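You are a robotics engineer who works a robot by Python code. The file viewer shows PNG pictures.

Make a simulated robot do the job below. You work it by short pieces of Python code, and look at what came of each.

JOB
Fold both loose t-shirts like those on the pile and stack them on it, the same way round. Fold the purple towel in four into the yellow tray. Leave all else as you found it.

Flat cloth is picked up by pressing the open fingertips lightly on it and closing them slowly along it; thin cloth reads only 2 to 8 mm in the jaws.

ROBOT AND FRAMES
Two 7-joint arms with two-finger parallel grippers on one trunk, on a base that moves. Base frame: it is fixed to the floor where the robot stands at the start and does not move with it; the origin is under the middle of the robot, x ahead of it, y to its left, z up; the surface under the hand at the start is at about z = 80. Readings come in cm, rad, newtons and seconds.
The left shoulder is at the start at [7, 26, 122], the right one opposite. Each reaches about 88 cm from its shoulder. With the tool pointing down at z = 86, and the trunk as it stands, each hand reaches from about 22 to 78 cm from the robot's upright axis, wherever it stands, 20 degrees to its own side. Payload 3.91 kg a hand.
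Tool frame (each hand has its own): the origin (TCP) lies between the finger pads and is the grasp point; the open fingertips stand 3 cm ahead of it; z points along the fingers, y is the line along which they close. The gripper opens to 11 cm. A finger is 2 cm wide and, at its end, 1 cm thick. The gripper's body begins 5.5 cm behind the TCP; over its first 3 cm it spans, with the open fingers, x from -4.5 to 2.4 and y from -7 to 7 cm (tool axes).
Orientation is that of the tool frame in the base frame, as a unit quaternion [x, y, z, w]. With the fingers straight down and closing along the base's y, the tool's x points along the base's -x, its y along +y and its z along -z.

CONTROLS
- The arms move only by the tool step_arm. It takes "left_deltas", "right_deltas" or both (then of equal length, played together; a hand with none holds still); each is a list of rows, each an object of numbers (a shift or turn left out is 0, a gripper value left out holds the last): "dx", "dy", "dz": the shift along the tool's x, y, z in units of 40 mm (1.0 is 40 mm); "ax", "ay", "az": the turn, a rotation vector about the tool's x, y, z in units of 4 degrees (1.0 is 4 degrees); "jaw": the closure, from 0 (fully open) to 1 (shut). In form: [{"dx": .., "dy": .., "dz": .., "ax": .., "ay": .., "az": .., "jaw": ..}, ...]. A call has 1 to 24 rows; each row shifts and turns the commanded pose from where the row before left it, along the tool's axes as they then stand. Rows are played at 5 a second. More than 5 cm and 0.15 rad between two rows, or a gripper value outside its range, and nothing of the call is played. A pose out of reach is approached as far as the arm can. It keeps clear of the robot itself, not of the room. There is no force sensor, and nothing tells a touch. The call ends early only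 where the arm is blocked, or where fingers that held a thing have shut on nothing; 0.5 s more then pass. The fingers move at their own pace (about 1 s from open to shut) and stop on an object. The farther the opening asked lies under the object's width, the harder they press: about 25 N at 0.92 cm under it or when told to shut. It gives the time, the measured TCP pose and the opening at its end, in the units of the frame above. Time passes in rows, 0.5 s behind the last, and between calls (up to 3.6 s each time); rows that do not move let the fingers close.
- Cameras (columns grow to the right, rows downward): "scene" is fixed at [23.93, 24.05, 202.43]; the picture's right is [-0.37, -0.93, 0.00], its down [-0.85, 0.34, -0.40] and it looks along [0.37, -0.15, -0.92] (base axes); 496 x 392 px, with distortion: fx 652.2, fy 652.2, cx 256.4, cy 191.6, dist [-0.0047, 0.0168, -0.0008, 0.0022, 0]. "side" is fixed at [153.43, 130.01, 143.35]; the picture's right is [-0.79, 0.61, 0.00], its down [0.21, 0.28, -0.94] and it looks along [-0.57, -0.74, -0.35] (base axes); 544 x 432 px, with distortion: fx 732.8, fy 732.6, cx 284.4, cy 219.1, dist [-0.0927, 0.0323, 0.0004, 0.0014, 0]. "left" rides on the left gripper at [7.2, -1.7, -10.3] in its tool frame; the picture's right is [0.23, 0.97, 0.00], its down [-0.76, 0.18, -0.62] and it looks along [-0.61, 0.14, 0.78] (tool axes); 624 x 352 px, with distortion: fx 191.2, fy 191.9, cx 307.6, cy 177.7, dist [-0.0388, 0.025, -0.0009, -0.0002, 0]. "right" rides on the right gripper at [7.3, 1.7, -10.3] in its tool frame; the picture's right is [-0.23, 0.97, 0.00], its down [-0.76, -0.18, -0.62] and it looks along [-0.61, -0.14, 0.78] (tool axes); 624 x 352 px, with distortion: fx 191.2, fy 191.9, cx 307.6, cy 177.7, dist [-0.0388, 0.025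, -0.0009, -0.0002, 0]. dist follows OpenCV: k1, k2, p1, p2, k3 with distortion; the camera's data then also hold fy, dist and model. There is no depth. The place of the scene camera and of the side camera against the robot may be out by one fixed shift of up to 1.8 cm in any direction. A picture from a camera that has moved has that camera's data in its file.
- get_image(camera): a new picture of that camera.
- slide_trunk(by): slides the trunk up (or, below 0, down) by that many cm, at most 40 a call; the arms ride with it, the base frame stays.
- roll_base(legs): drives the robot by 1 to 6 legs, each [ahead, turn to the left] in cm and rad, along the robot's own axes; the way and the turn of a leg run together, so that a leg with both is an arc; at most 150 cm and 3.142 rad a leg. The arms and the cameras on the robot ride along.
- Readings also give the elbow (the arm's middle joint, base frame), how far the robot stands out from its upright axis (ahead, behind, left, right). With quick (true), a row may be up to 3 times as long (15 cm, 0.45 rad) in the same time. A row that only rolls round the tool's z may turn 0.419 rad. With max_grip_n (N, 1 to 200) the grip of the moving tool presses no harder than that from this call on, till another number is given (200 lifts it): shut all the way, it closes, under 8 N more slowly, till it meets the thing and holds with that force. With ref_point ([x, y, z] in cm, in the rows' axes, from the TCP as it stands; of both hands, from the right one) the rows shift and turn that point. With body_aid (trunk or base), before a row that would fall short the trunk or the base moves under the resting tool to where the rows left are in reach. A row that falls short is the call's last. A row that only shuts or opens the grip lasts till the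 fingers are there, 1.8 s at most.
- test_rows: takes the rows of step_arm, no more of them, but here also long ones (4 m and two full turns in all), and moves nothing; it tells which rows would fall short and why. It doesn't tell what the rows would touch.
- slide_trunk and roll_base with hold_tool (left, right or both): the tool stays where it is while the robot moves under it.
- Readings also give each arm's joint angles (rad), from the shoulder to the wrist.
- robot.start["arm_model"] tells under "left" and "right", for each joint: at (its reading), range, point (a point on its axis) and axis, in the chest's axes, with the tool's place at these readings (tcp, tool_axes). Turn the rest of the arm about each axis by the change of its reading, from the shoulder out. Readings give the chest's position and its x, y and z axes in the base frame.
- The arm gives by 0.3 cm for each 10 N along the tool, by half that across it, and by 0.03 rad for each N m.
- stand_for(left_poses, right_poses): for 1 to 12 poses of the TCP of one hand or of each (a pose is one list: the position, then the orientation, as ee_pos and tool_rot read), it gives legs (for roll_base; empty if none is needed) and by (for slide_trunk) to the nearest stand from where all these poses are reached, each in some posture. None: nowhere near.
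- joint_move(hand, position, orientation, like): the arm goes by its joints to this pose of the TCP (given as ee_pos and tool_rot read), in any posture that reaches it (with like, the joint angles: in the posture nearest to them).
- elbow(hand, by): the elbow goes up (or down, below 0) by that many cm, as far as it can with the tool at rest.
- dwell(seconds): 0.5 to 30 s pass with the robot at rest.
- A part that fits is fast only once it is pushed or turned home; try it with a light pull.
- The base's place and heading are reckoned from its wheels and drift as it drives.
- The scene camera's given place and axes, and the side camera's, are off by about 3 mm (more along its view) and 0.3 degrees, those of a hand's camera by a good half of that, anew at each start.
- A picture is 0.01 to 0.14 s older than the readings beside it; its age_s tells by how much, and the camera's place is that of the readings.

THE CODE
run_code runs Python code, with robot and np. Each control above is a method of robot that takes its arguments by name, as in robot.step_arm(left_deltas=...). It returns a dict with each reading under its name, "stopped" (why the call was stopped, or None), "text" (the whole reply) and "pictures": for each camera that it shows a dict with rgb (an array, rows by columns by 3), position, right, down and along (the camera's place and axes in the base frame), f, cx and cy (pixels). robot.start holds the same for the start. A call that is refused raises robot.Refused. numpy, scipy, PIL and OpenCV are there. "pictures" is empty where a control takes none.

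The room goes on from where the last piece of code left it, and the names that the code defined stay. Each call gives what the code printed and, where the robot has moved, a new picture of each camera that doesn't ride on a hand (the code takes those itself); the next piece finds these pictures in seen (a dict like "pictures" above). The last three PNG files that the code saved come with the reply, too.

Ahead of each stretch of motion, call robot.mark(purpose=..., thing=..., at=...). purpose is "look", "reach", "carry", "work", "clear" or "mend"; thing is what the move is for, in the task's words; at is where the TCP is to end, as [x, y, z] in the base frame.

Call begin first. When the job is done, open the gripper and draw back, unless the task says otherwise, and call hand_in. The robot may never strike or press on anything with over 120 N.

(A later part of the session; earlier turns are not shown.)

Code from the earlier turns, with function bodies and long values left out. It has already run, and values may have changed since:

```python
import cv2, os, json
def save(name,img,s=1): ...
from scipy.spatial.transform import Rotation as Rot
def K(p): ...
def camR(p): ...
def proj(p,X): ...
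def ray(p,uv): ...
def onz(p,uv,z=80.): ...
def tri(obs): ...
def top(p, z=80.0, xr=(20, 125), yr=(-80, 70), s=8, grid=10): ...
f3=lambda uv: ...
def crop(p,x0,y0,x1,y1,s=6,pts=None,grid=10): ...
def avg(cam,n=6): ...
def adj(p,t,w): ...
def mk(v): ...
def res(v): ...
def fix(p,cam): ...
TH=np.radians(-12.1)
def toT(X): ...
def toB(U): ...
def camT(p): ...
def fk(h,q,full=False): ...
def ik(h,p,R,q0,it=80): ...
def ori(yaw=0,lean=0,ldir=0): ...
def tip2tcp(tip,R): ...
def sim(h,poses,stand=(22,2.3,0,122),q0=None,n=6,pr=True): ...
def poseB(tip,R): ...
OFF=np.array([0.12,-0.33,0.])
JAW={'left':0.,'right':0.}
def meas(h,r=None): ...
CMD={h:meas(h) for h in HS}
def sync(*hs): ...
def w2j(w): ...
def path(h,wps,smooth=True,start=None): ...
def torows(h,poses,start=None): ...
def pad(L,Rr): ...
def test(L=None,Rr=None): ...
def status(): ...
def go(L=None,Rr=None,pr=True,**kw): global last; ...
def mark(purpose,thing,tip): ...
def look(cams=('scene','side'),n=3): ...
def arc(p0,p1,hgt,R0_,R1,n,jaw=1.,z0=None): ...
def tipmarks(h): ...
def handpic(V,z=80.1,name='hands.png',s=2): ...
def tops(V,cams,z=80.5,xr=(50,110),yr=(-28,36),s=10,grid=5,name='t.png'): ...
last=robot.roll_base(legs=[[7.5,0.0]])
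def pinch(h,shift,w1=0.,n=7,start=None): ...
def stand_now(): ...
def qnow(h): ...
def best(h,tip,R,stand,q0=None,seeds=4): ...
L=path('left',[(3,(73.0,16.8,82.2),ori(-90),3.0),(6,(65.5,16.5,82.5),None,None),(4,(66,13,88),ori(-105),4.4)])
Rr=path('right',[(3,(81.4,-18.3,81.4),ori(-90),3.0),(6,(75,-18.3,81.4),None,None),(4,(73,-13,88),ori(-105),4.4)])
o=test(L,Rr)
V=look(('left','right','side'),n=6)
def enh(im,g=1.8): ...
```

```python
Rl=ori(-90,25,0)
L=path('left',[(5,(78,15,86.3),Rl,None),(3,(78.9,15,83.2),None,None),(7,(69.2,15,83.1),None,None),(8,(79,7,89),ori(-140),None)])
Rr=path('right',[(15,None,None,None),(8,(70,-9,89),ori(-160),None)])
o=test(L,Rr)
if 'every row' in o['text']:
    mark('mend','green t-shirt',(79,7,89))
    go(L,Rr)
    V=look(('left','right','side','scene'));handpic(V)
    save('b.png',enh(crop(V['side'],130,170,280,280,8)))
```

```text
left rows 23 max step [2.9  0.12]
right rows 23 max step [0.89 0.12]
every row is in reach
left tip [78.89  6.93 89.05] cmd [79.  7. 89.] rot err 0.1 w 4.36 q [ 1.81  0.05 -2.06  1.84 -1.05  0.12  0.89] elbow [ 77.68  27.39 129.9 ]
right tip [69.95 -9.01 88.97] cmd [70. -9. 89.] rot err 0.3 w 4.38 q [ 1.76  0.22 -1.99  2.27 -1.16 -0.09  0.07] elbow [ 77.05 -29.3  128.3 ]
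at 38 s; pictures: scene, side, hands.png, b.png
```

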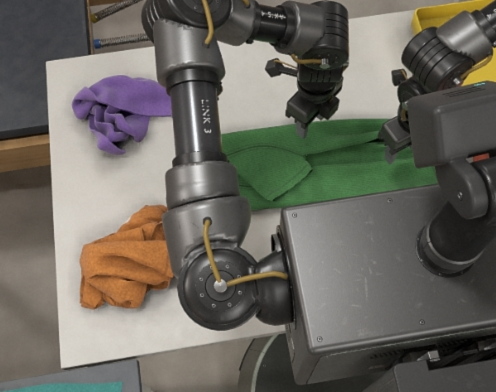

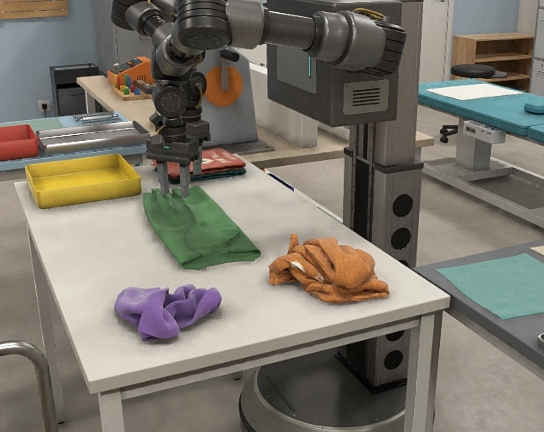

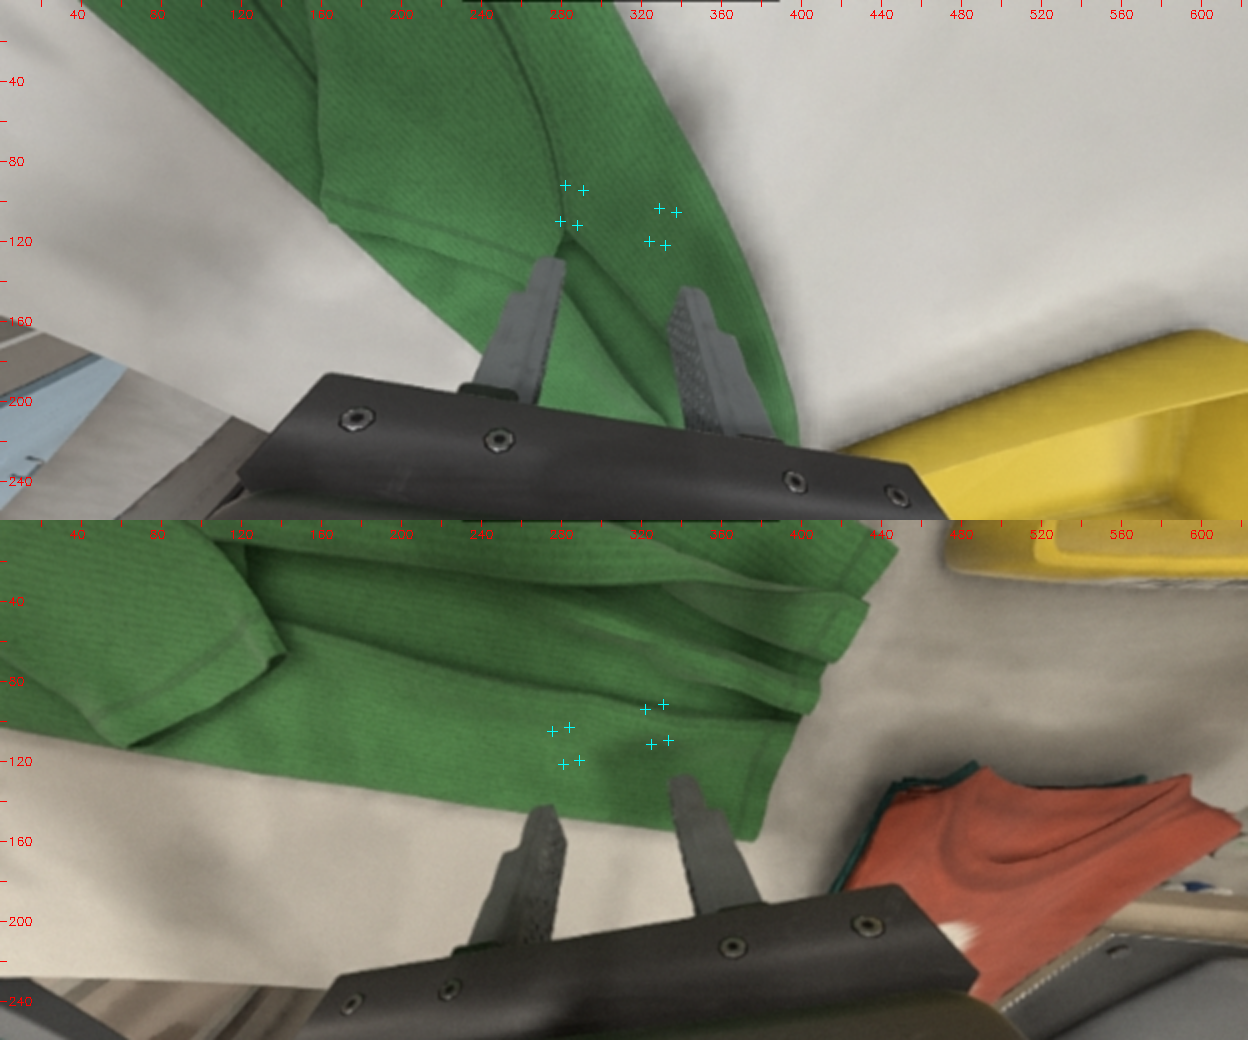

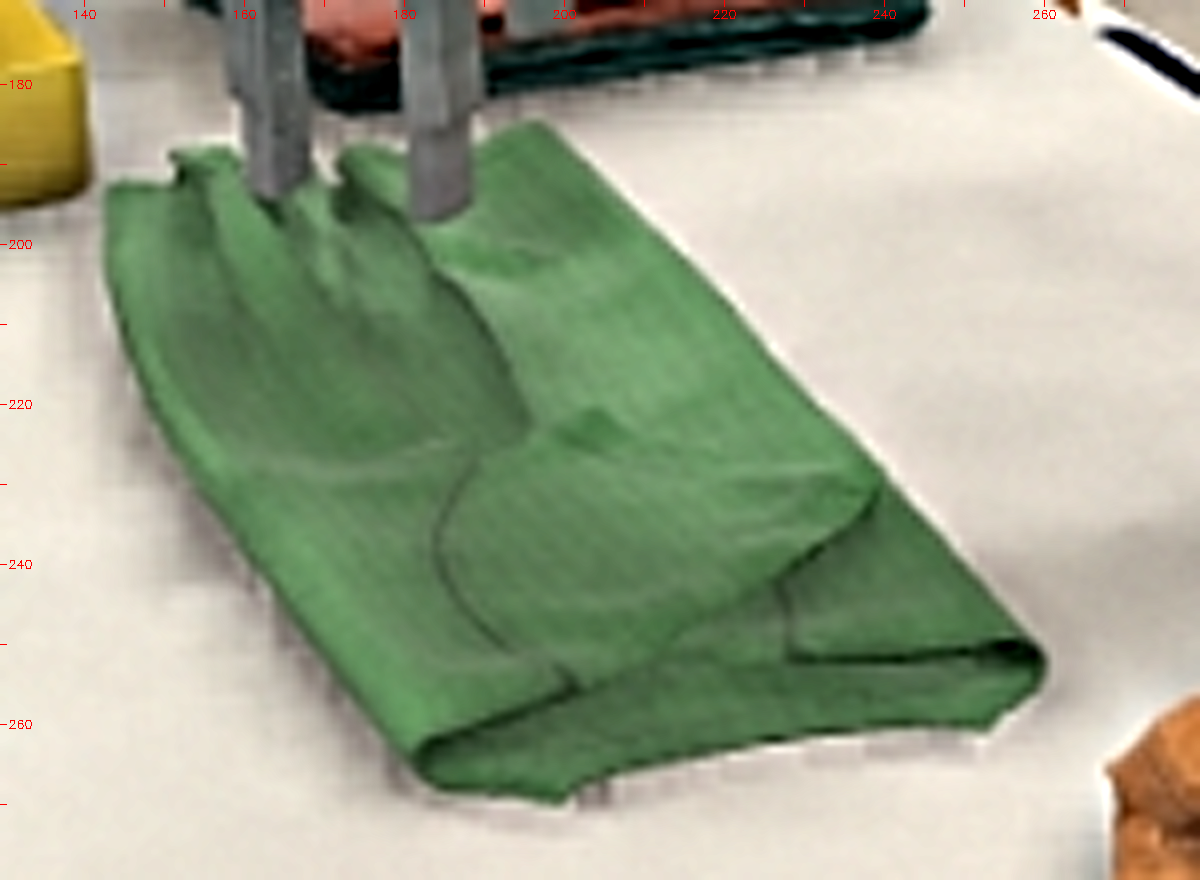

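```python
mark('reach','green t-shirt',(78.5,-4,89))
last=robot.roll_base(legs=[[0,float(np.radians(-13.5))]]);sync();status();print(stand_now())
V=look(('left','right','side','scene'));handpic(V)
tops(V,('scene','side','left','right'),z=80.6,xr=(55,95),yr=(-30,34))
```

```text
left tip [78.67 -3.71 89.06] cmd [78.67 -3.71 89.06] rot err 0.0 w 4.36 q [ 1.81  0.05 -2.06  1.84 -1.05  0.11  0.89] elbow [ 82.29  16.41 129.9 ]
right tip [ 66.22 -17.2   88.97] cmd [ 66.22 -17.2   88.97] rot err 0.0 w 4.38 q [ 1.76  0.22 -1.99  2.27 -1.16 -0.09  0.06] elbow [ 68.53 -38.69 128.2 ]
(np.float64(33.22353072376694), np.float64(2.84530492648713), np.float64(-13.875714659006082), np.float64(122.24))
at 39 s; pictures: scene, side, hands.png, t.png
```

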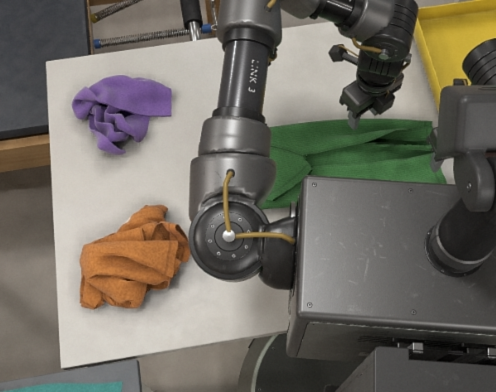

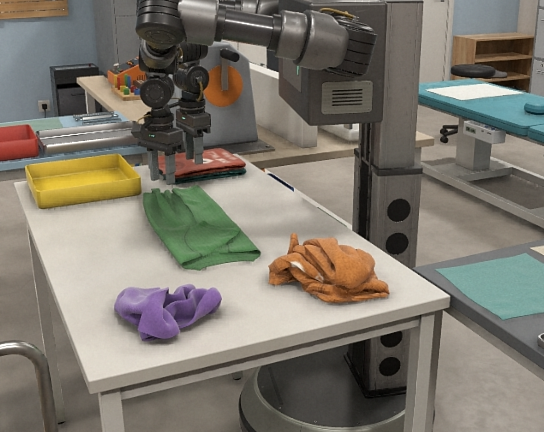

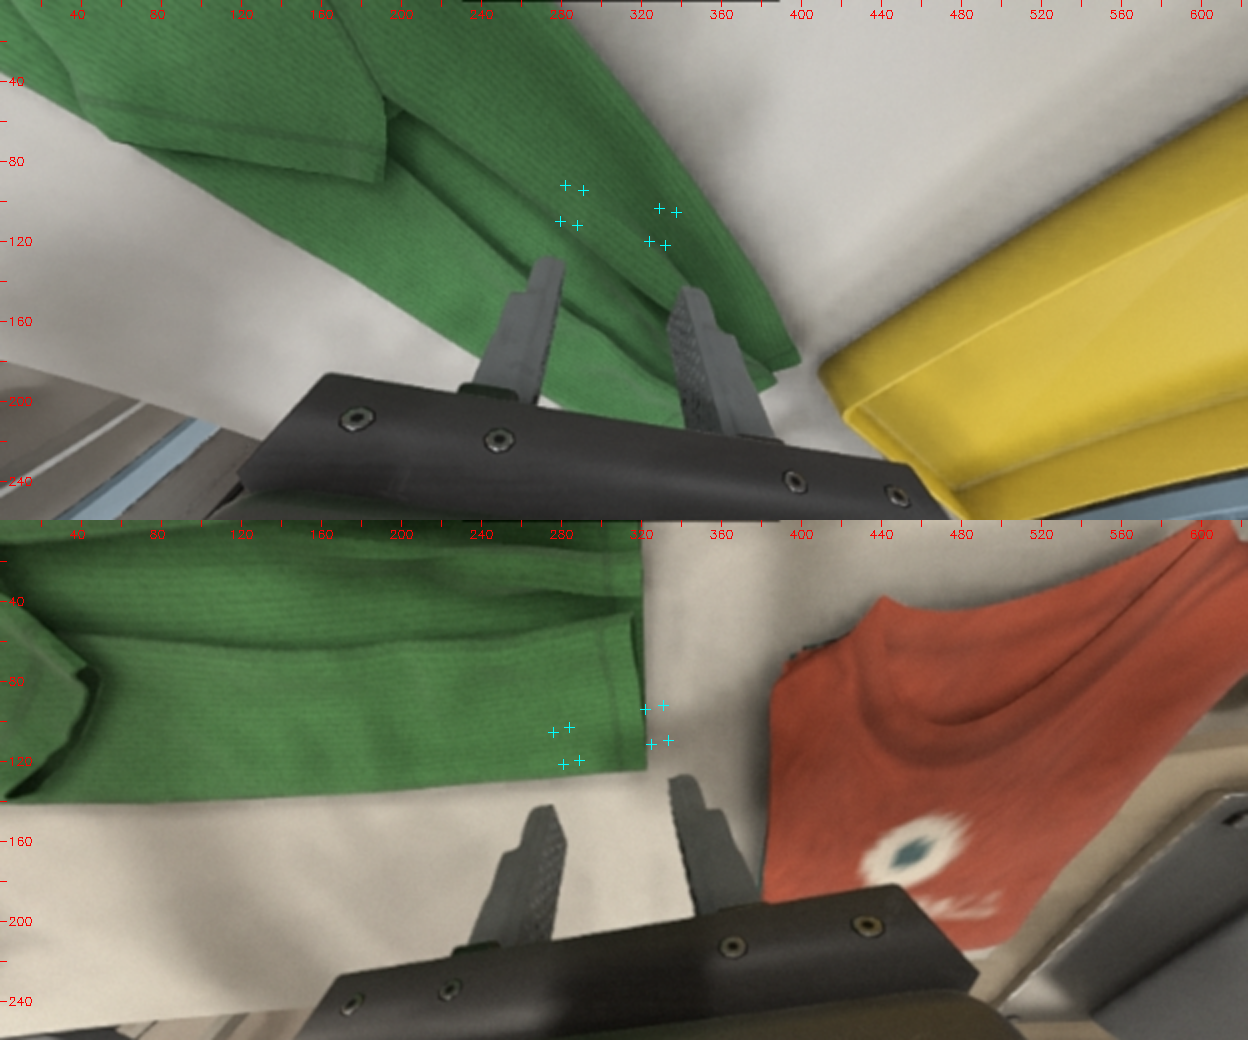

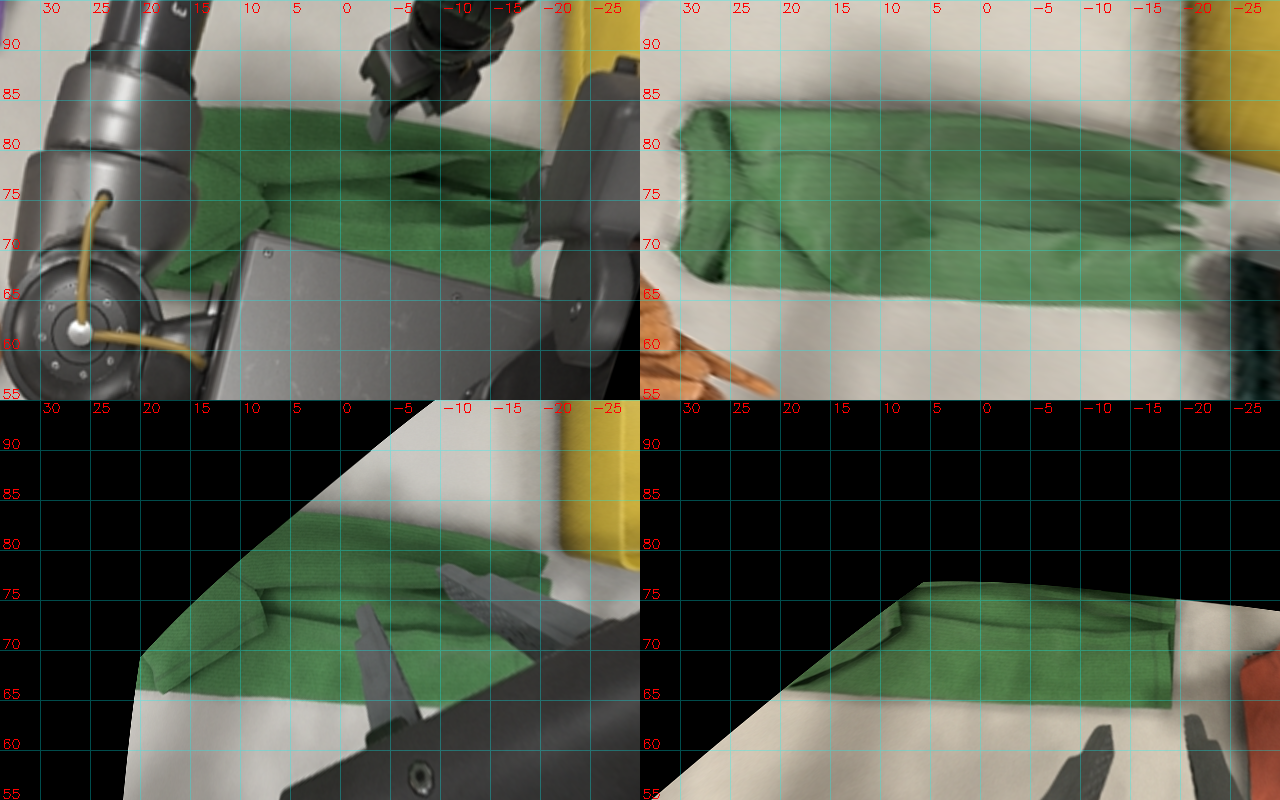

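```python
def pinch(h,shift,w1=0.,n=7,start=None):
    p,R,j0=start or (*CMD[h],JAW[h]);out=[]
    for i in range(1,n+2):
        s=np.clip((i-0.6)/n,0,1);sm=min(1,i/n)
        out.append((p+np.array([shift[0],shift[1],0])*sm,R,j0+(w2j(w1)-j0)*s))
    return out
L=path('left',[(7,(79.3,-16,84.3),ori(-190,3,180),None),(3,(79.1,-16.9,80.3),ori(-190,3,180),None),(1,None,None,None)]);L+=pinch('left',(0.35,1.9),start=L[-1])
Rr=path('right',[(7,(62,-16,86),ori(-180,15,0),None)])
L2=path('left',[(6,(83.0,-14.9,81.0),ori(-182,3,180),None)],start=L[-1])
R2=path('right',[(6,(66.0,-16,83.5),ori(-180,10,0),None)],start=Rr[-1])
L,Rr=pad(L,Rr)
o=test(L+L2,Rr+R2)
if 'every row' in o['text']:
    mark('reach','green t-shirt',(79.4,-15,80.3))
    go(L,Rr)
    V=look(('left','right','side'));handpic(V)
```

```text
left rows 25 max step [2.36 0.09]
right rows 25 max step [1.09 0.04]
every row is in reach
left tip [ 79.39 -15.11  80.44] cmd [ 79.45 -15.    80.3 ] rot err 0.2 w 0.76 q [ 1.57 -0.25 -2.1   1.23 -1.06  0.22  0.02] elbow [ 78.43   5.77 120.6 ]
right tip [ 61.99 -15.99  85.97] cmd [ 62. -16.  86.] rot err 0.2 w 4.38 q [ 1.98 -0.31 -2.56  2.51 -0.63 -0.69  0.59] elbow [ 69.68 -19.73 133.9 ]
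at 48 s; pictures: scene, side, hands.png
```

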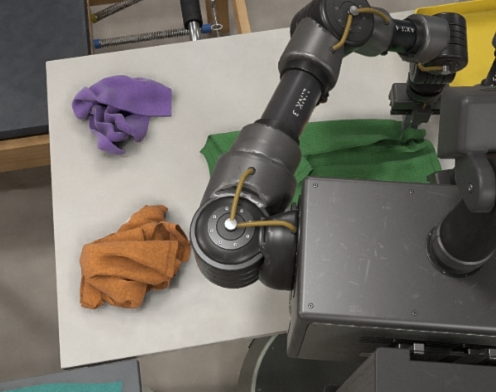

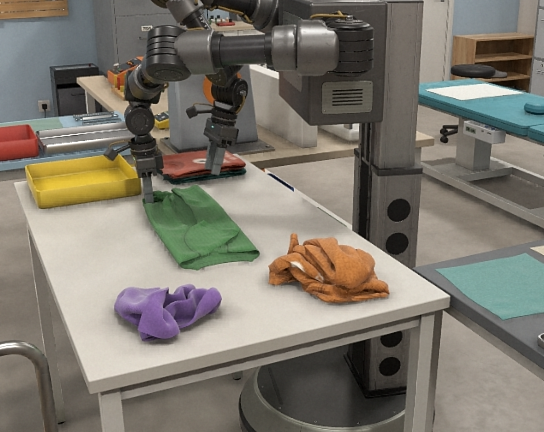

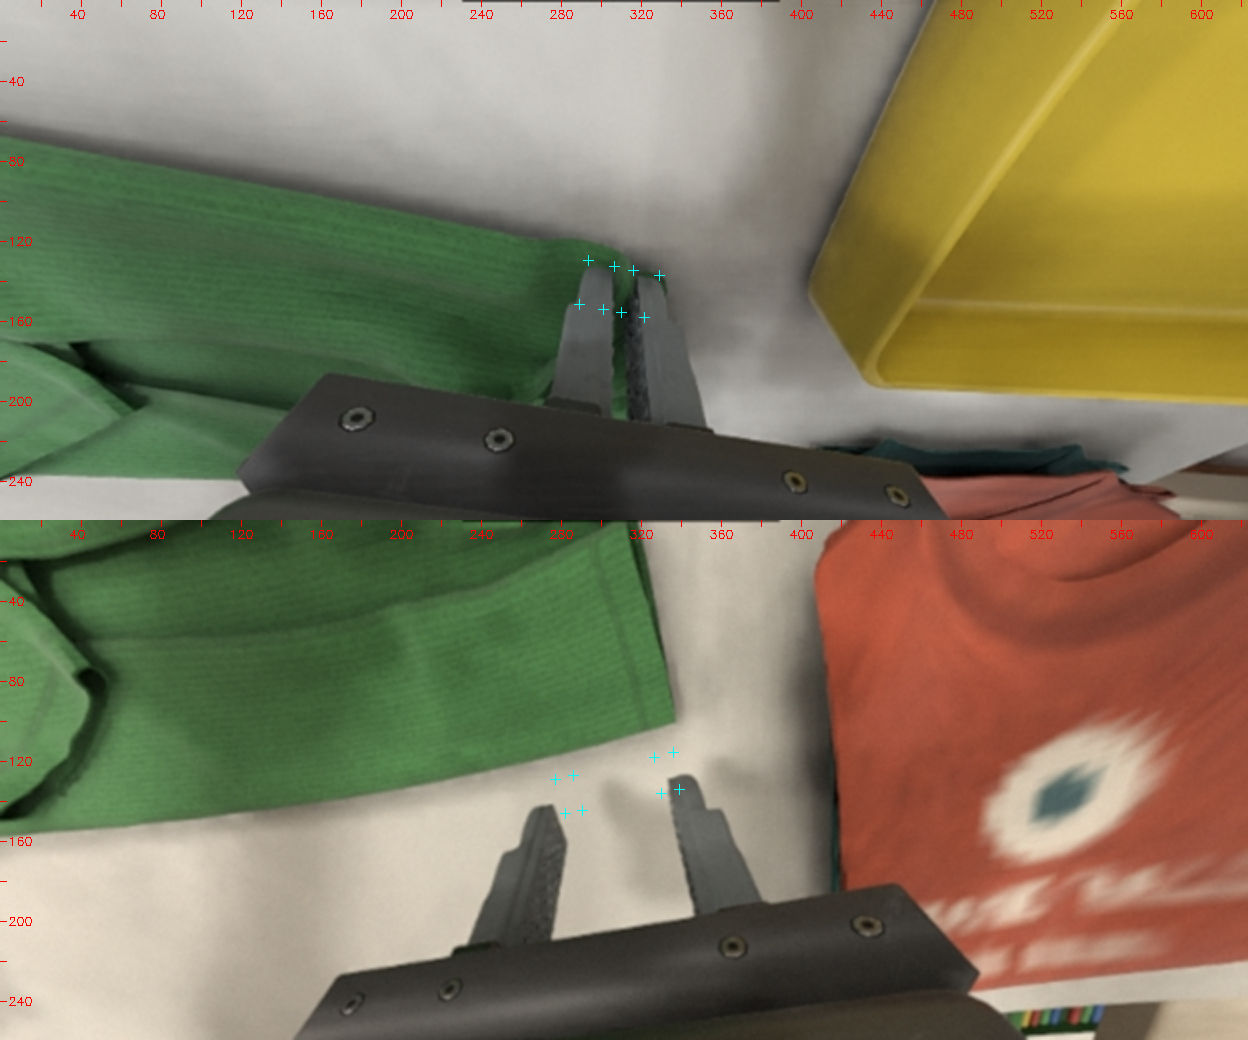

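```python
mark('mend','green t-shirt',(83,-14.9,81))
go(L2,R2)
V=look(('left','right','side','scene'));handpic(V)
tops(V,('scene','side','left','right'),z=80.6,xr=(55,95),yr=(-30,34))
```

```text
left tip [ 82.99 -14.9   81.03] cmd [ 83.  -14.9  81. ] rot err 0.2 w 0.76 q [ 1.56 -0.25 -2.11  1.09 -1.08  0.29  0.03] elbow [ 78.34   5.75 120.4 ]
right tip [ 65.98 -16.02  83.51] cmd [ 66.  -16.   83.5] rot err 0.4 w 4.38 q [ 1.84 -0.04 -2.41  2.31 -0.78 -0.46  0.3 ] elbow [ 70.59 -29.66 130.1 ]
at 50 s; pictures: scene, side, hands.png, t.png
```

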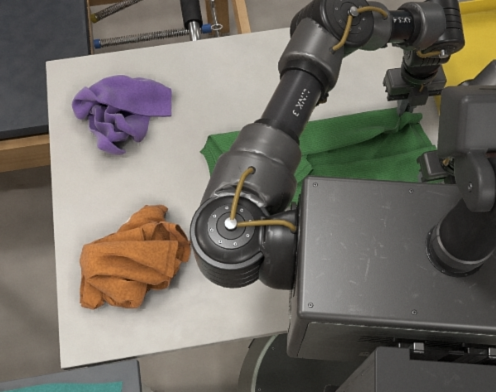

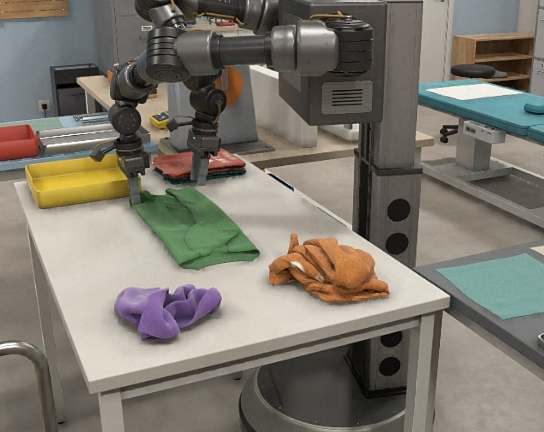

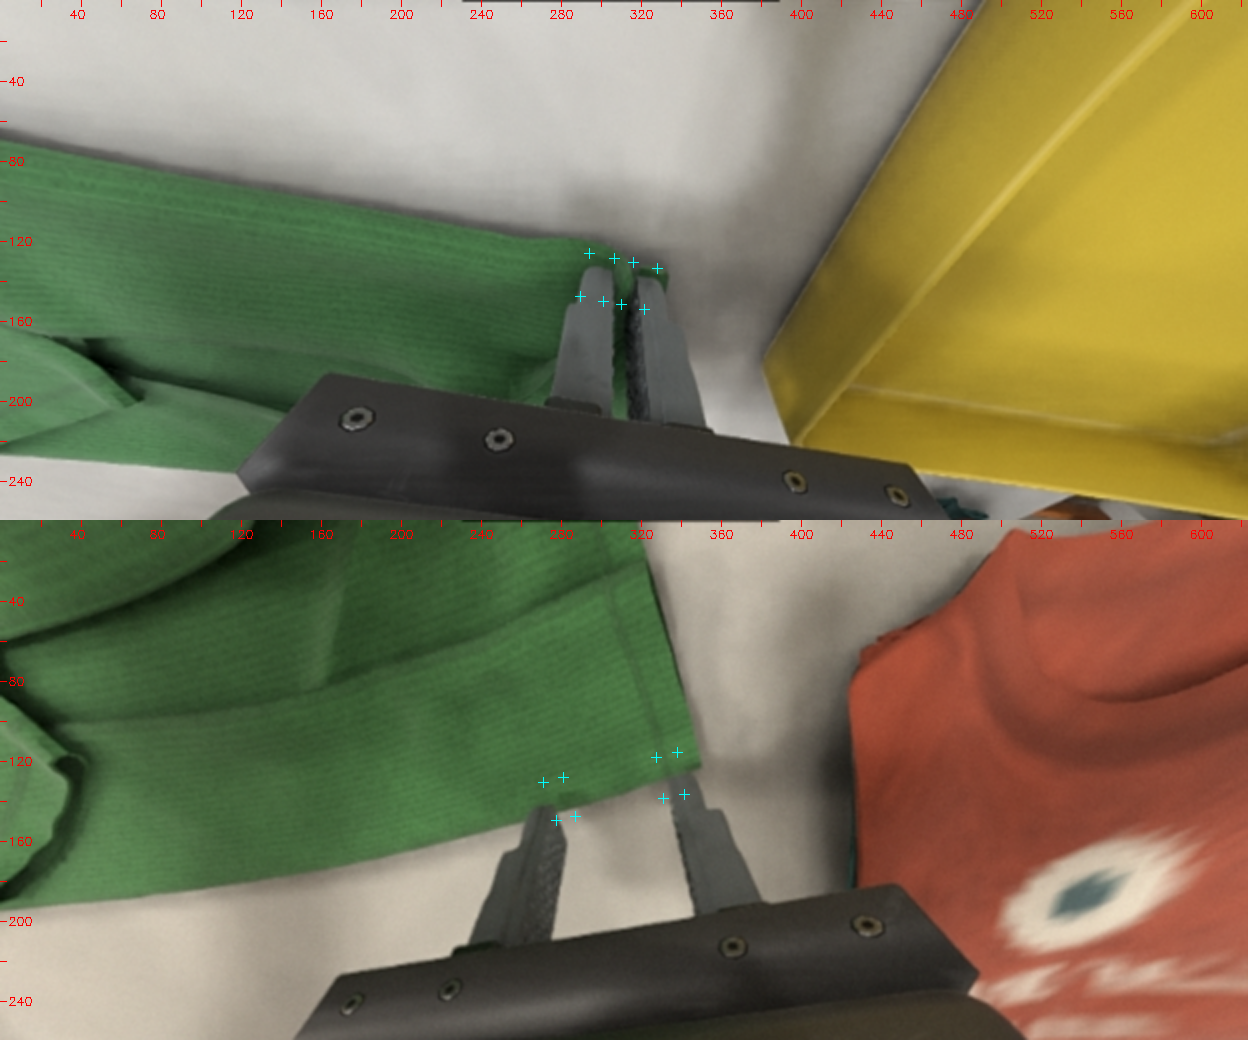

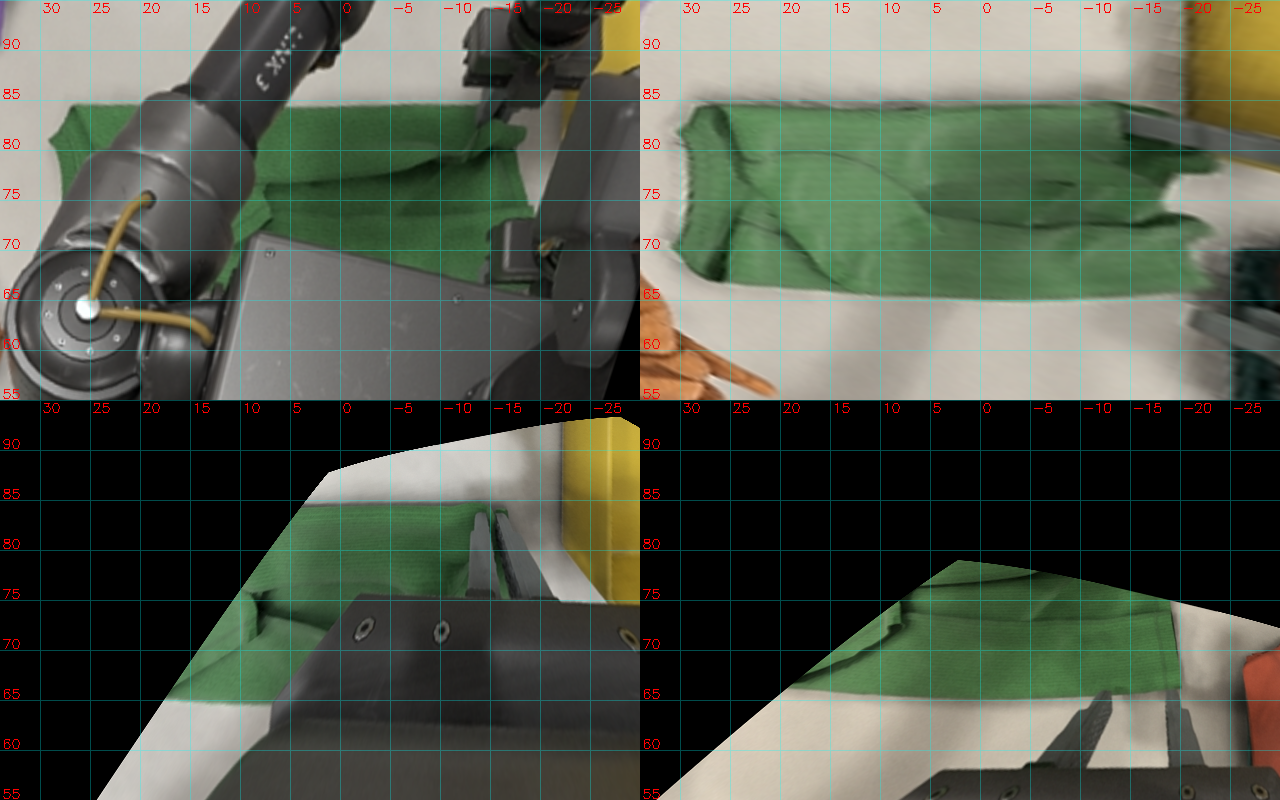

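```python
Rr=path('right',[(4,(67.2,-16.7,80.25),ori(-176,6,0),None),(1,None,None,None)]);Rr+=pinch('right',(-0.1,1.95),start=Rr[-1])
L=path('left',[(len(Rr),None,None,None)])
def lean2(yaw,lu,lv):
    return ori(yaw,np.hypot(lu,lv),np.degrees(np.arctan2(lv,lu)))
L2=path('left',[(6,(82.9,-16.5,89),lean2(-180,-3,-5),None),(8,(82.9,-21.5,99.5),lean2(-180,0,-18),None)],start=L[-1])
R2=path('right',[(6,(66.8,-16.4,89),lean2(-180,6,-5),None),(8,(66.8,-21.4,99.5),lean2(-180,8,-18),None)],start=Rr[-1])
L3=path('left',[(5,(83.2,-13,97.7),lean2(-180,-3,-15),None),(4,(83.4,-4,94.5),lean2(-180,-3,-10),None),(3,(83.4,2.5,88.5),lean2(-180,-3,-5),None),(3,(83.4,5.5,82.5),lean2(-180,-3,-3),None)],start=L2[-1])
R3=path('right',[(5,(67.3,-13,97.7),lean2(-180,6,-15),None),(4,(67.5,-4,94.5),lean2(-180,6,-10),None),(3,(67.5,2.5,88.5),lean2(-180,6,-5),None),(3,(67.5,5.5,82.5),lean2(-180,6,-3),None)],start=R2[-1])
o=test(L+L2,Rr+R2);o2=test(L+L2+L3,Rr+R2+R3)
```

```text
left rows 27 max step [1.73 0.03]
right rows 27 max step [1.75 0.03]
every row is in reach
left rows 42 max step [3.13 0.03]
right rows 42 max step [3.13 0.03]
every row is in reach
at 50 s; pictures: scene, side
```

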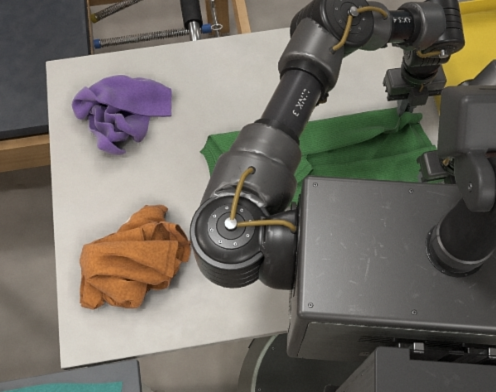

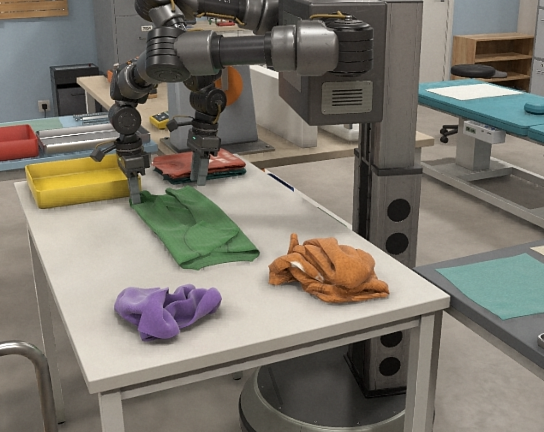

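```python
mark('reach','green t-shirt',(67.1,-14.8,80.3))
go(None,Rr)
if last['right_gripper_width']>0.55:
    mark('work','green t-shirt',(82.9,-21.5,99.5))
    go(L2,R2)
V=look(('left','right','side','scene'));handpic(V)
tops(V,('scene','side'),z=80.3,xr=(55,95),yr=(-30,34))
save('b.png',enh(crop(V['side'],100,90,280,280,5),1.4))
```

```text
left tip [ 82.92 -14.89  81.02] cmd [ 83.  -14.9  81. ] rot err 0.2 w 0.76 q [ 1.57 -0.25 -2.11  1.1  -1.08  0.29  0.04] elbow [ 78.41   5.87 120.3 ]
right tip [ 67.13 -14.88  80.48] cmd [ 67.1  -14.75  80.25] rot err 0.2 w 0.7 q [ 1.65  0.07 -2.21  2.16 -1.   -0.37  0.11] elbow [ 70.7  -33.53 123.2 ]
left tip [ 82.83 -21.56  99.49] cmd [ 82.9 -21.5  99.5] rot err 0.4 w 0.74 q [ 1.81 -0.1  -1.78  1.36 -1.07  0.23  0.21] elbow [ 80.05  10.62 130.6 ]
right tip [ 66.82 -21.39  99.46] cmd [ 66.8 -21.4  99.5] rot err 0.2 w 0.62 q [ 2.17  0.03 -2.05  2.4  -1.19  0.12  0.42] elbow [ 65.38 -30.68 142.4 ]
at 61 s; pictures: scene, side, hands.png, t.png, b.png
```

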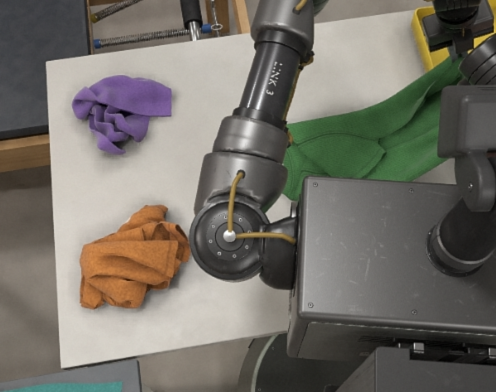

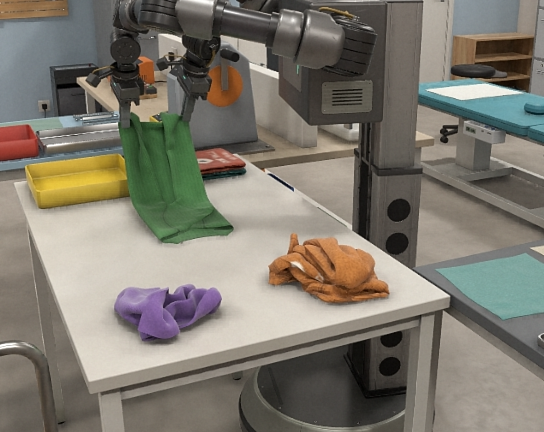

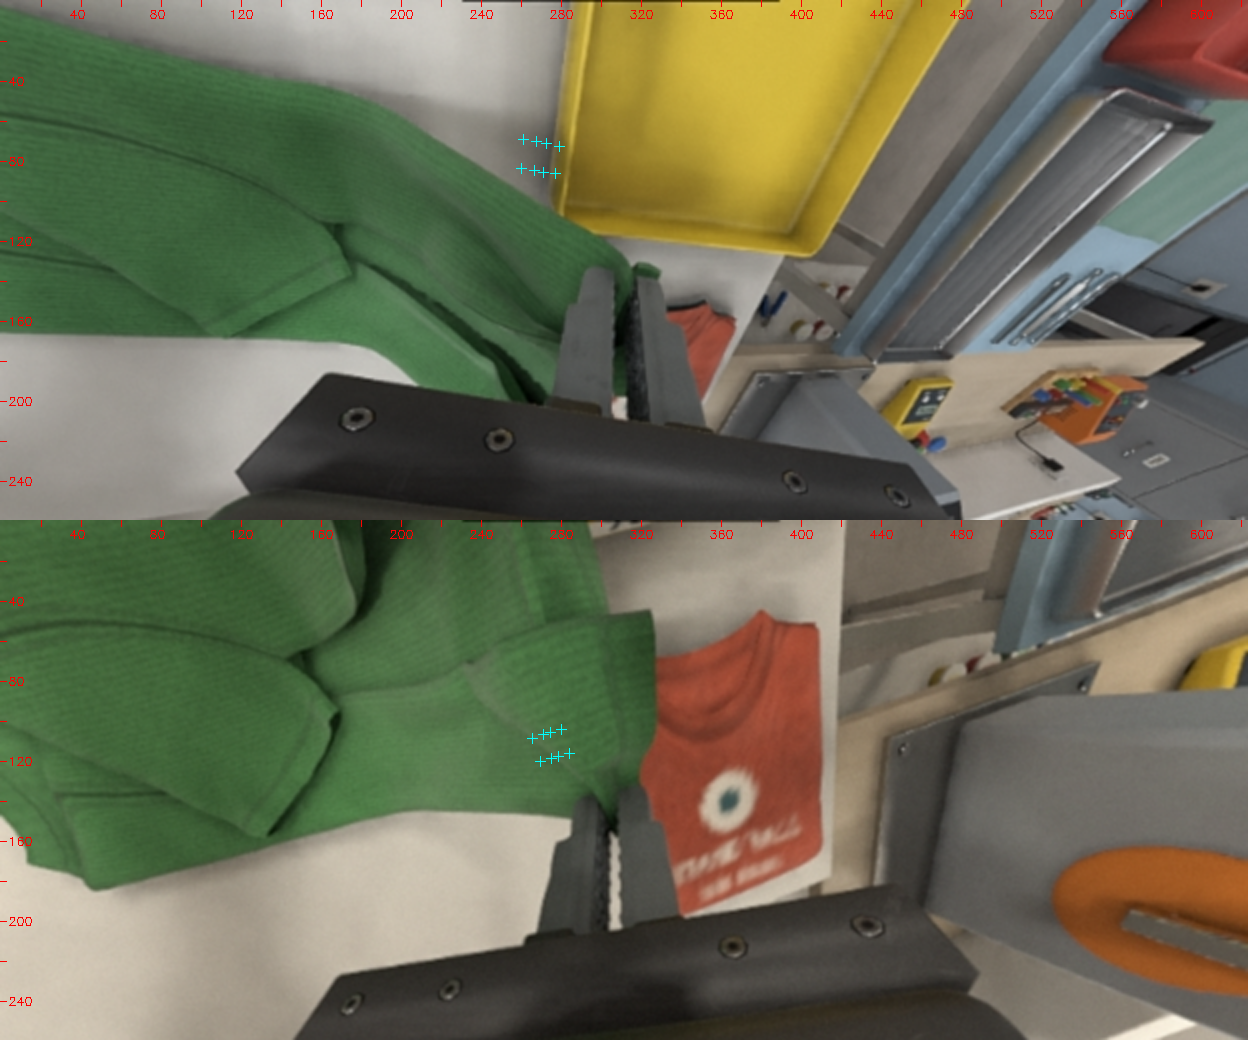

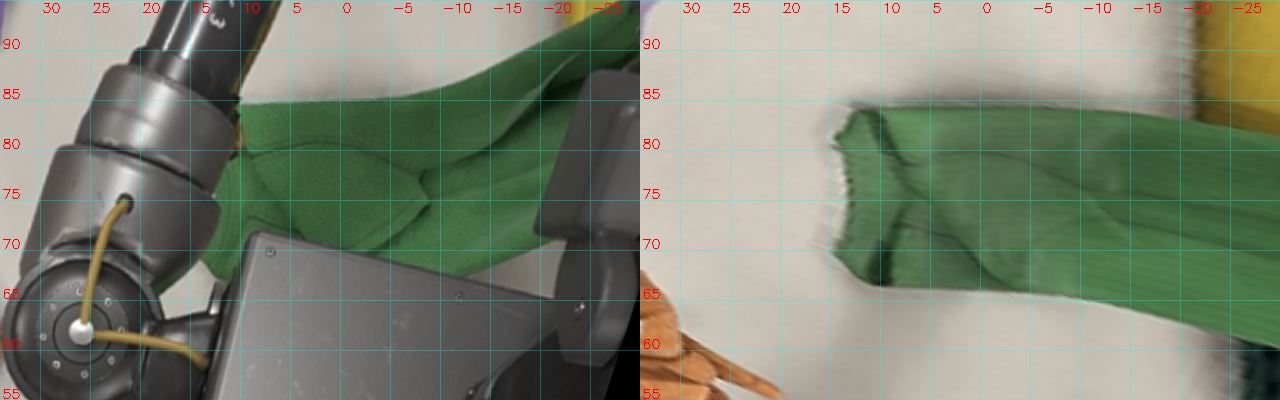

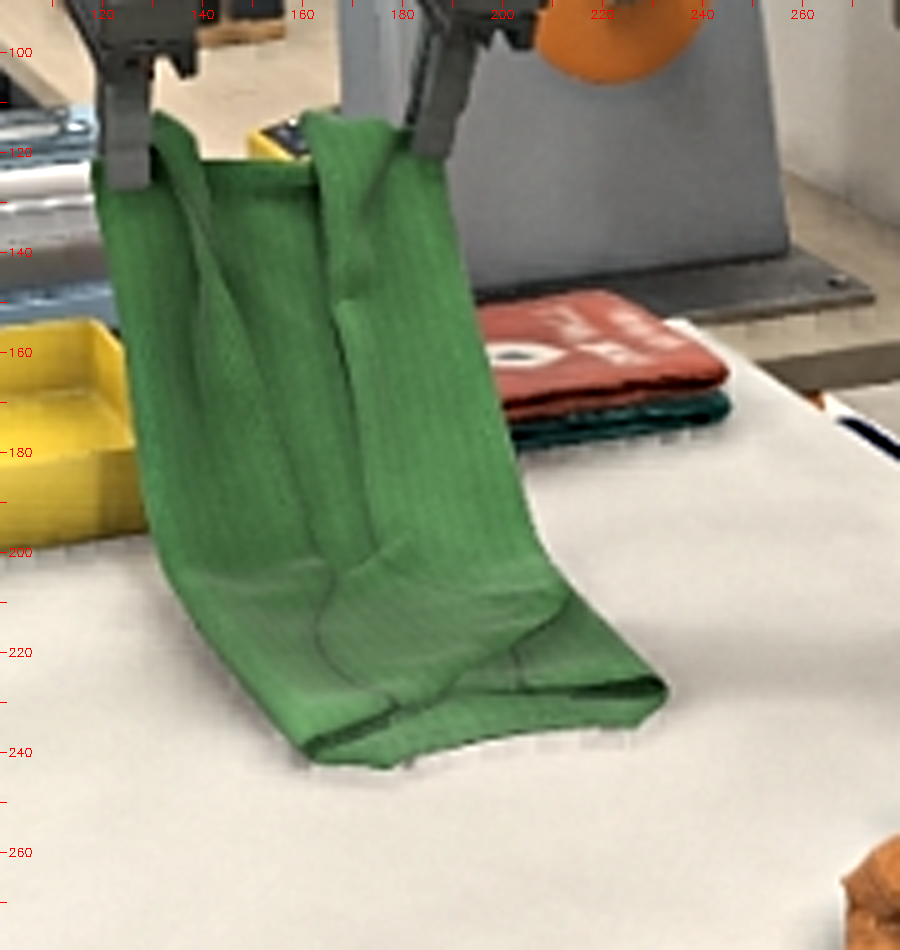

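```python
L3=path('left',[(5,(83.0,-12,98.2),lean2(-180,-3,-15),None),(4,(83.3,-3,95),lean2(-180,-3,-12),None),(3,(83.4,4,89),lean2(-180,-3,-7),None),(4,(83.4,7.2,82.7),lean2(-180,-3,-3),None)])
R3=path('right',[(5,(67.3,-12,98.2),lean2(-180,6,-15),None),(4,(67.6,-3,95),lean2(-180,6,-10),None),(3,(67.8,4,89),lean2(-180,6,-4),None),(4,(67.8,7.2,82.7),lean2(-180,6,0),None)])
o=test(L3,R3)
if 'every row' in o['text']:
    mark('work','green t-shirt',(83.4,7.2,82.7))
    go(L3,R3)
    V=look(('left','right','side','scene'));handpic(V)
    tops(V,('scene','side','left','right'),z=81.3,xr=(55,95),yr=(-25,25),s=12)
    save('b.png',enh(crop(V['side'],100,150,280,270,6),1.4))
```

```text
left rows 16 max step [3.35 0.03]
right rows 16 max step [3.34 0.04]
every row is in reach
left tip [83.41  7.21 82.72] cmd [83.4  7.2 82.7] rot err 0.2 w 0.74 q [ 1.62  0.41 -2.03  1.82 -1.08 -0.02  0.06] elbow [ 84.09  29.48 122.5 ]
right tip [67.86  7.18 82.71] cmd [67.8  7.2 82.7] rot err 0.3 w 0.6 q [ 1.46 -0.41 -1.84  1.68 -1.38 -0.23  0.29] elbow [ 70.35 -15.19 117.6 ]
at 65 s; pictures: scene, side, hands.png, t.png, b.png
```

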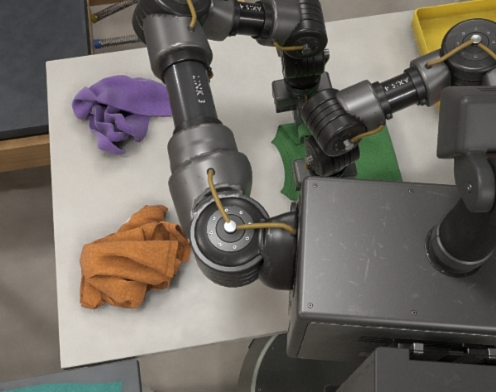

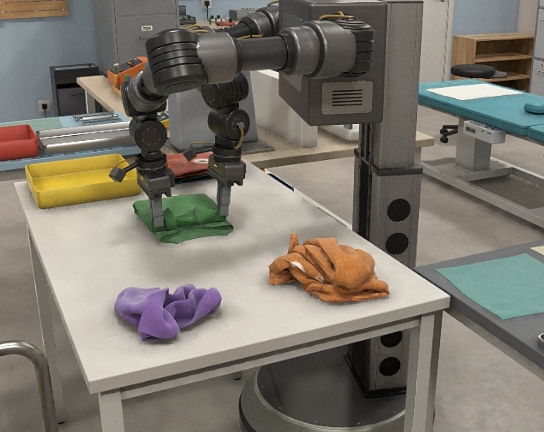

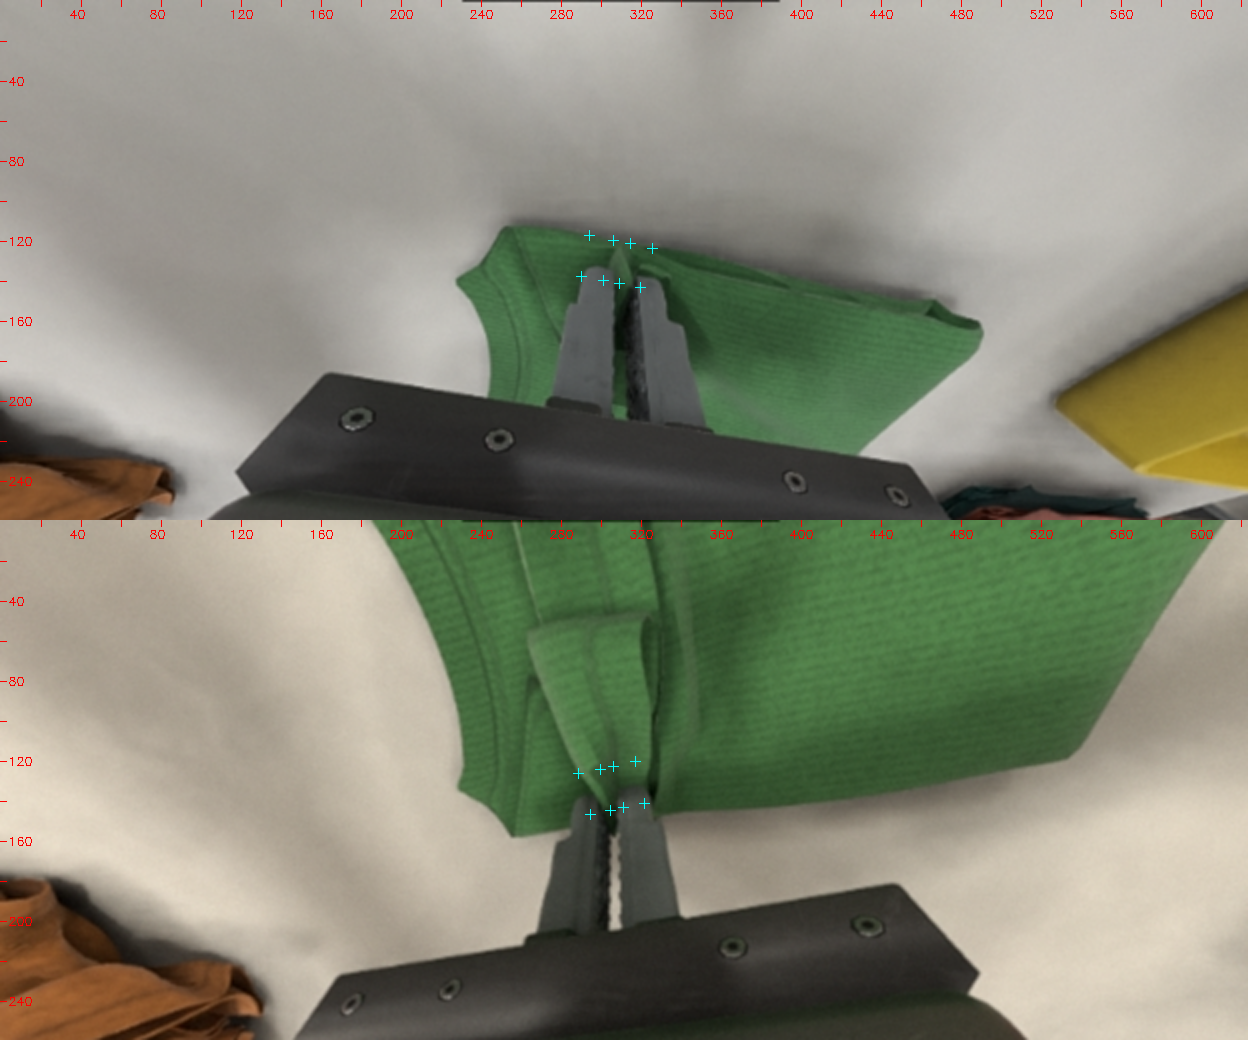

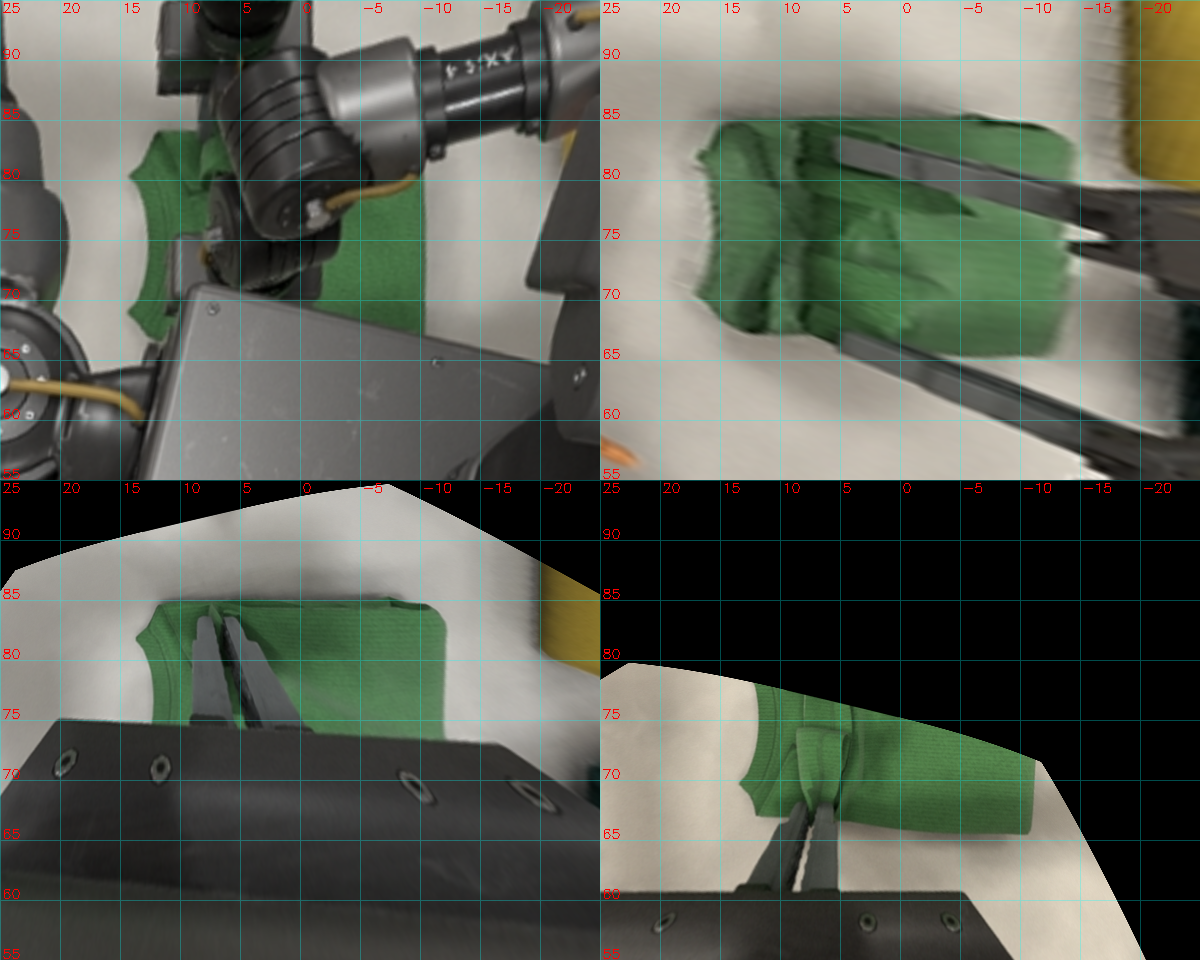

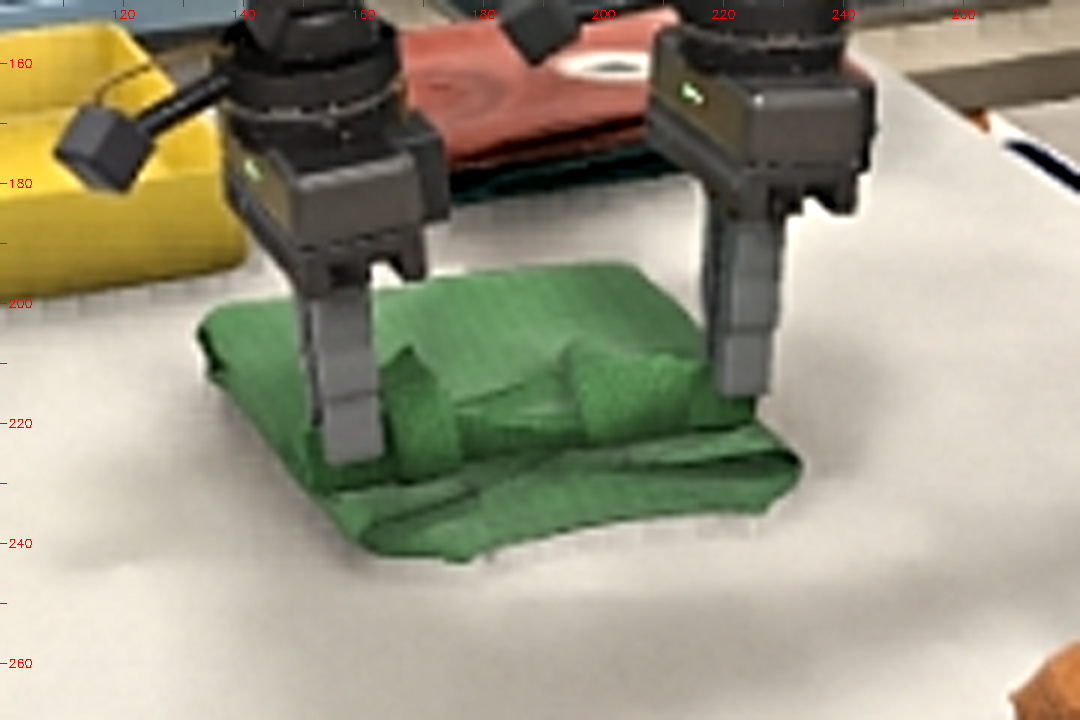

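```python
L=path('left',[(3,(83.4,8.2,84.3),None,3.6),(4,(83,6,88.5),None,5.2)])
Rr=path('right',[(3,(67.8,7.2,84.3),lean2(-180,6,3),3.6),(4,(67,4,88.5),lean2(-180,8,0),5.2)])
o=test(L,Rr)
if 'every row' in o['text']:
    mark('clear','green t-shirt',(83,6,88.5))
    go(L,Rr)
    V=look(('left','right','side'));handpic(V)
    save('b.png',enh(crop(V['side'],110,170,260,260,8),1.6))
```

```text
left rows 7 max step [1.44 0.  ]
right rows 7 max step [1.61 0.02]
every row is in reach
left tip [82.95  6.02 88.49] cmd [83.   6.  88.5] rot err 0.2 w 5.16 q [ 1.72  0.4  -1.97  1.9  -1.15  0.07  0.15] elbow [ 83.93  29.24 126.5 ]
right tip [67.02  4.   88.51] cmd [67.   4.  88.5] rot err 0.2 w 5.24 q [ 1.72 -0.37 -1.86  1.94 -1.26 -0.12  0.48] elbow [ 70.76 -16.64 126.5 ]
at 67 s; pictures: scene, side, hands.png, b.png
```

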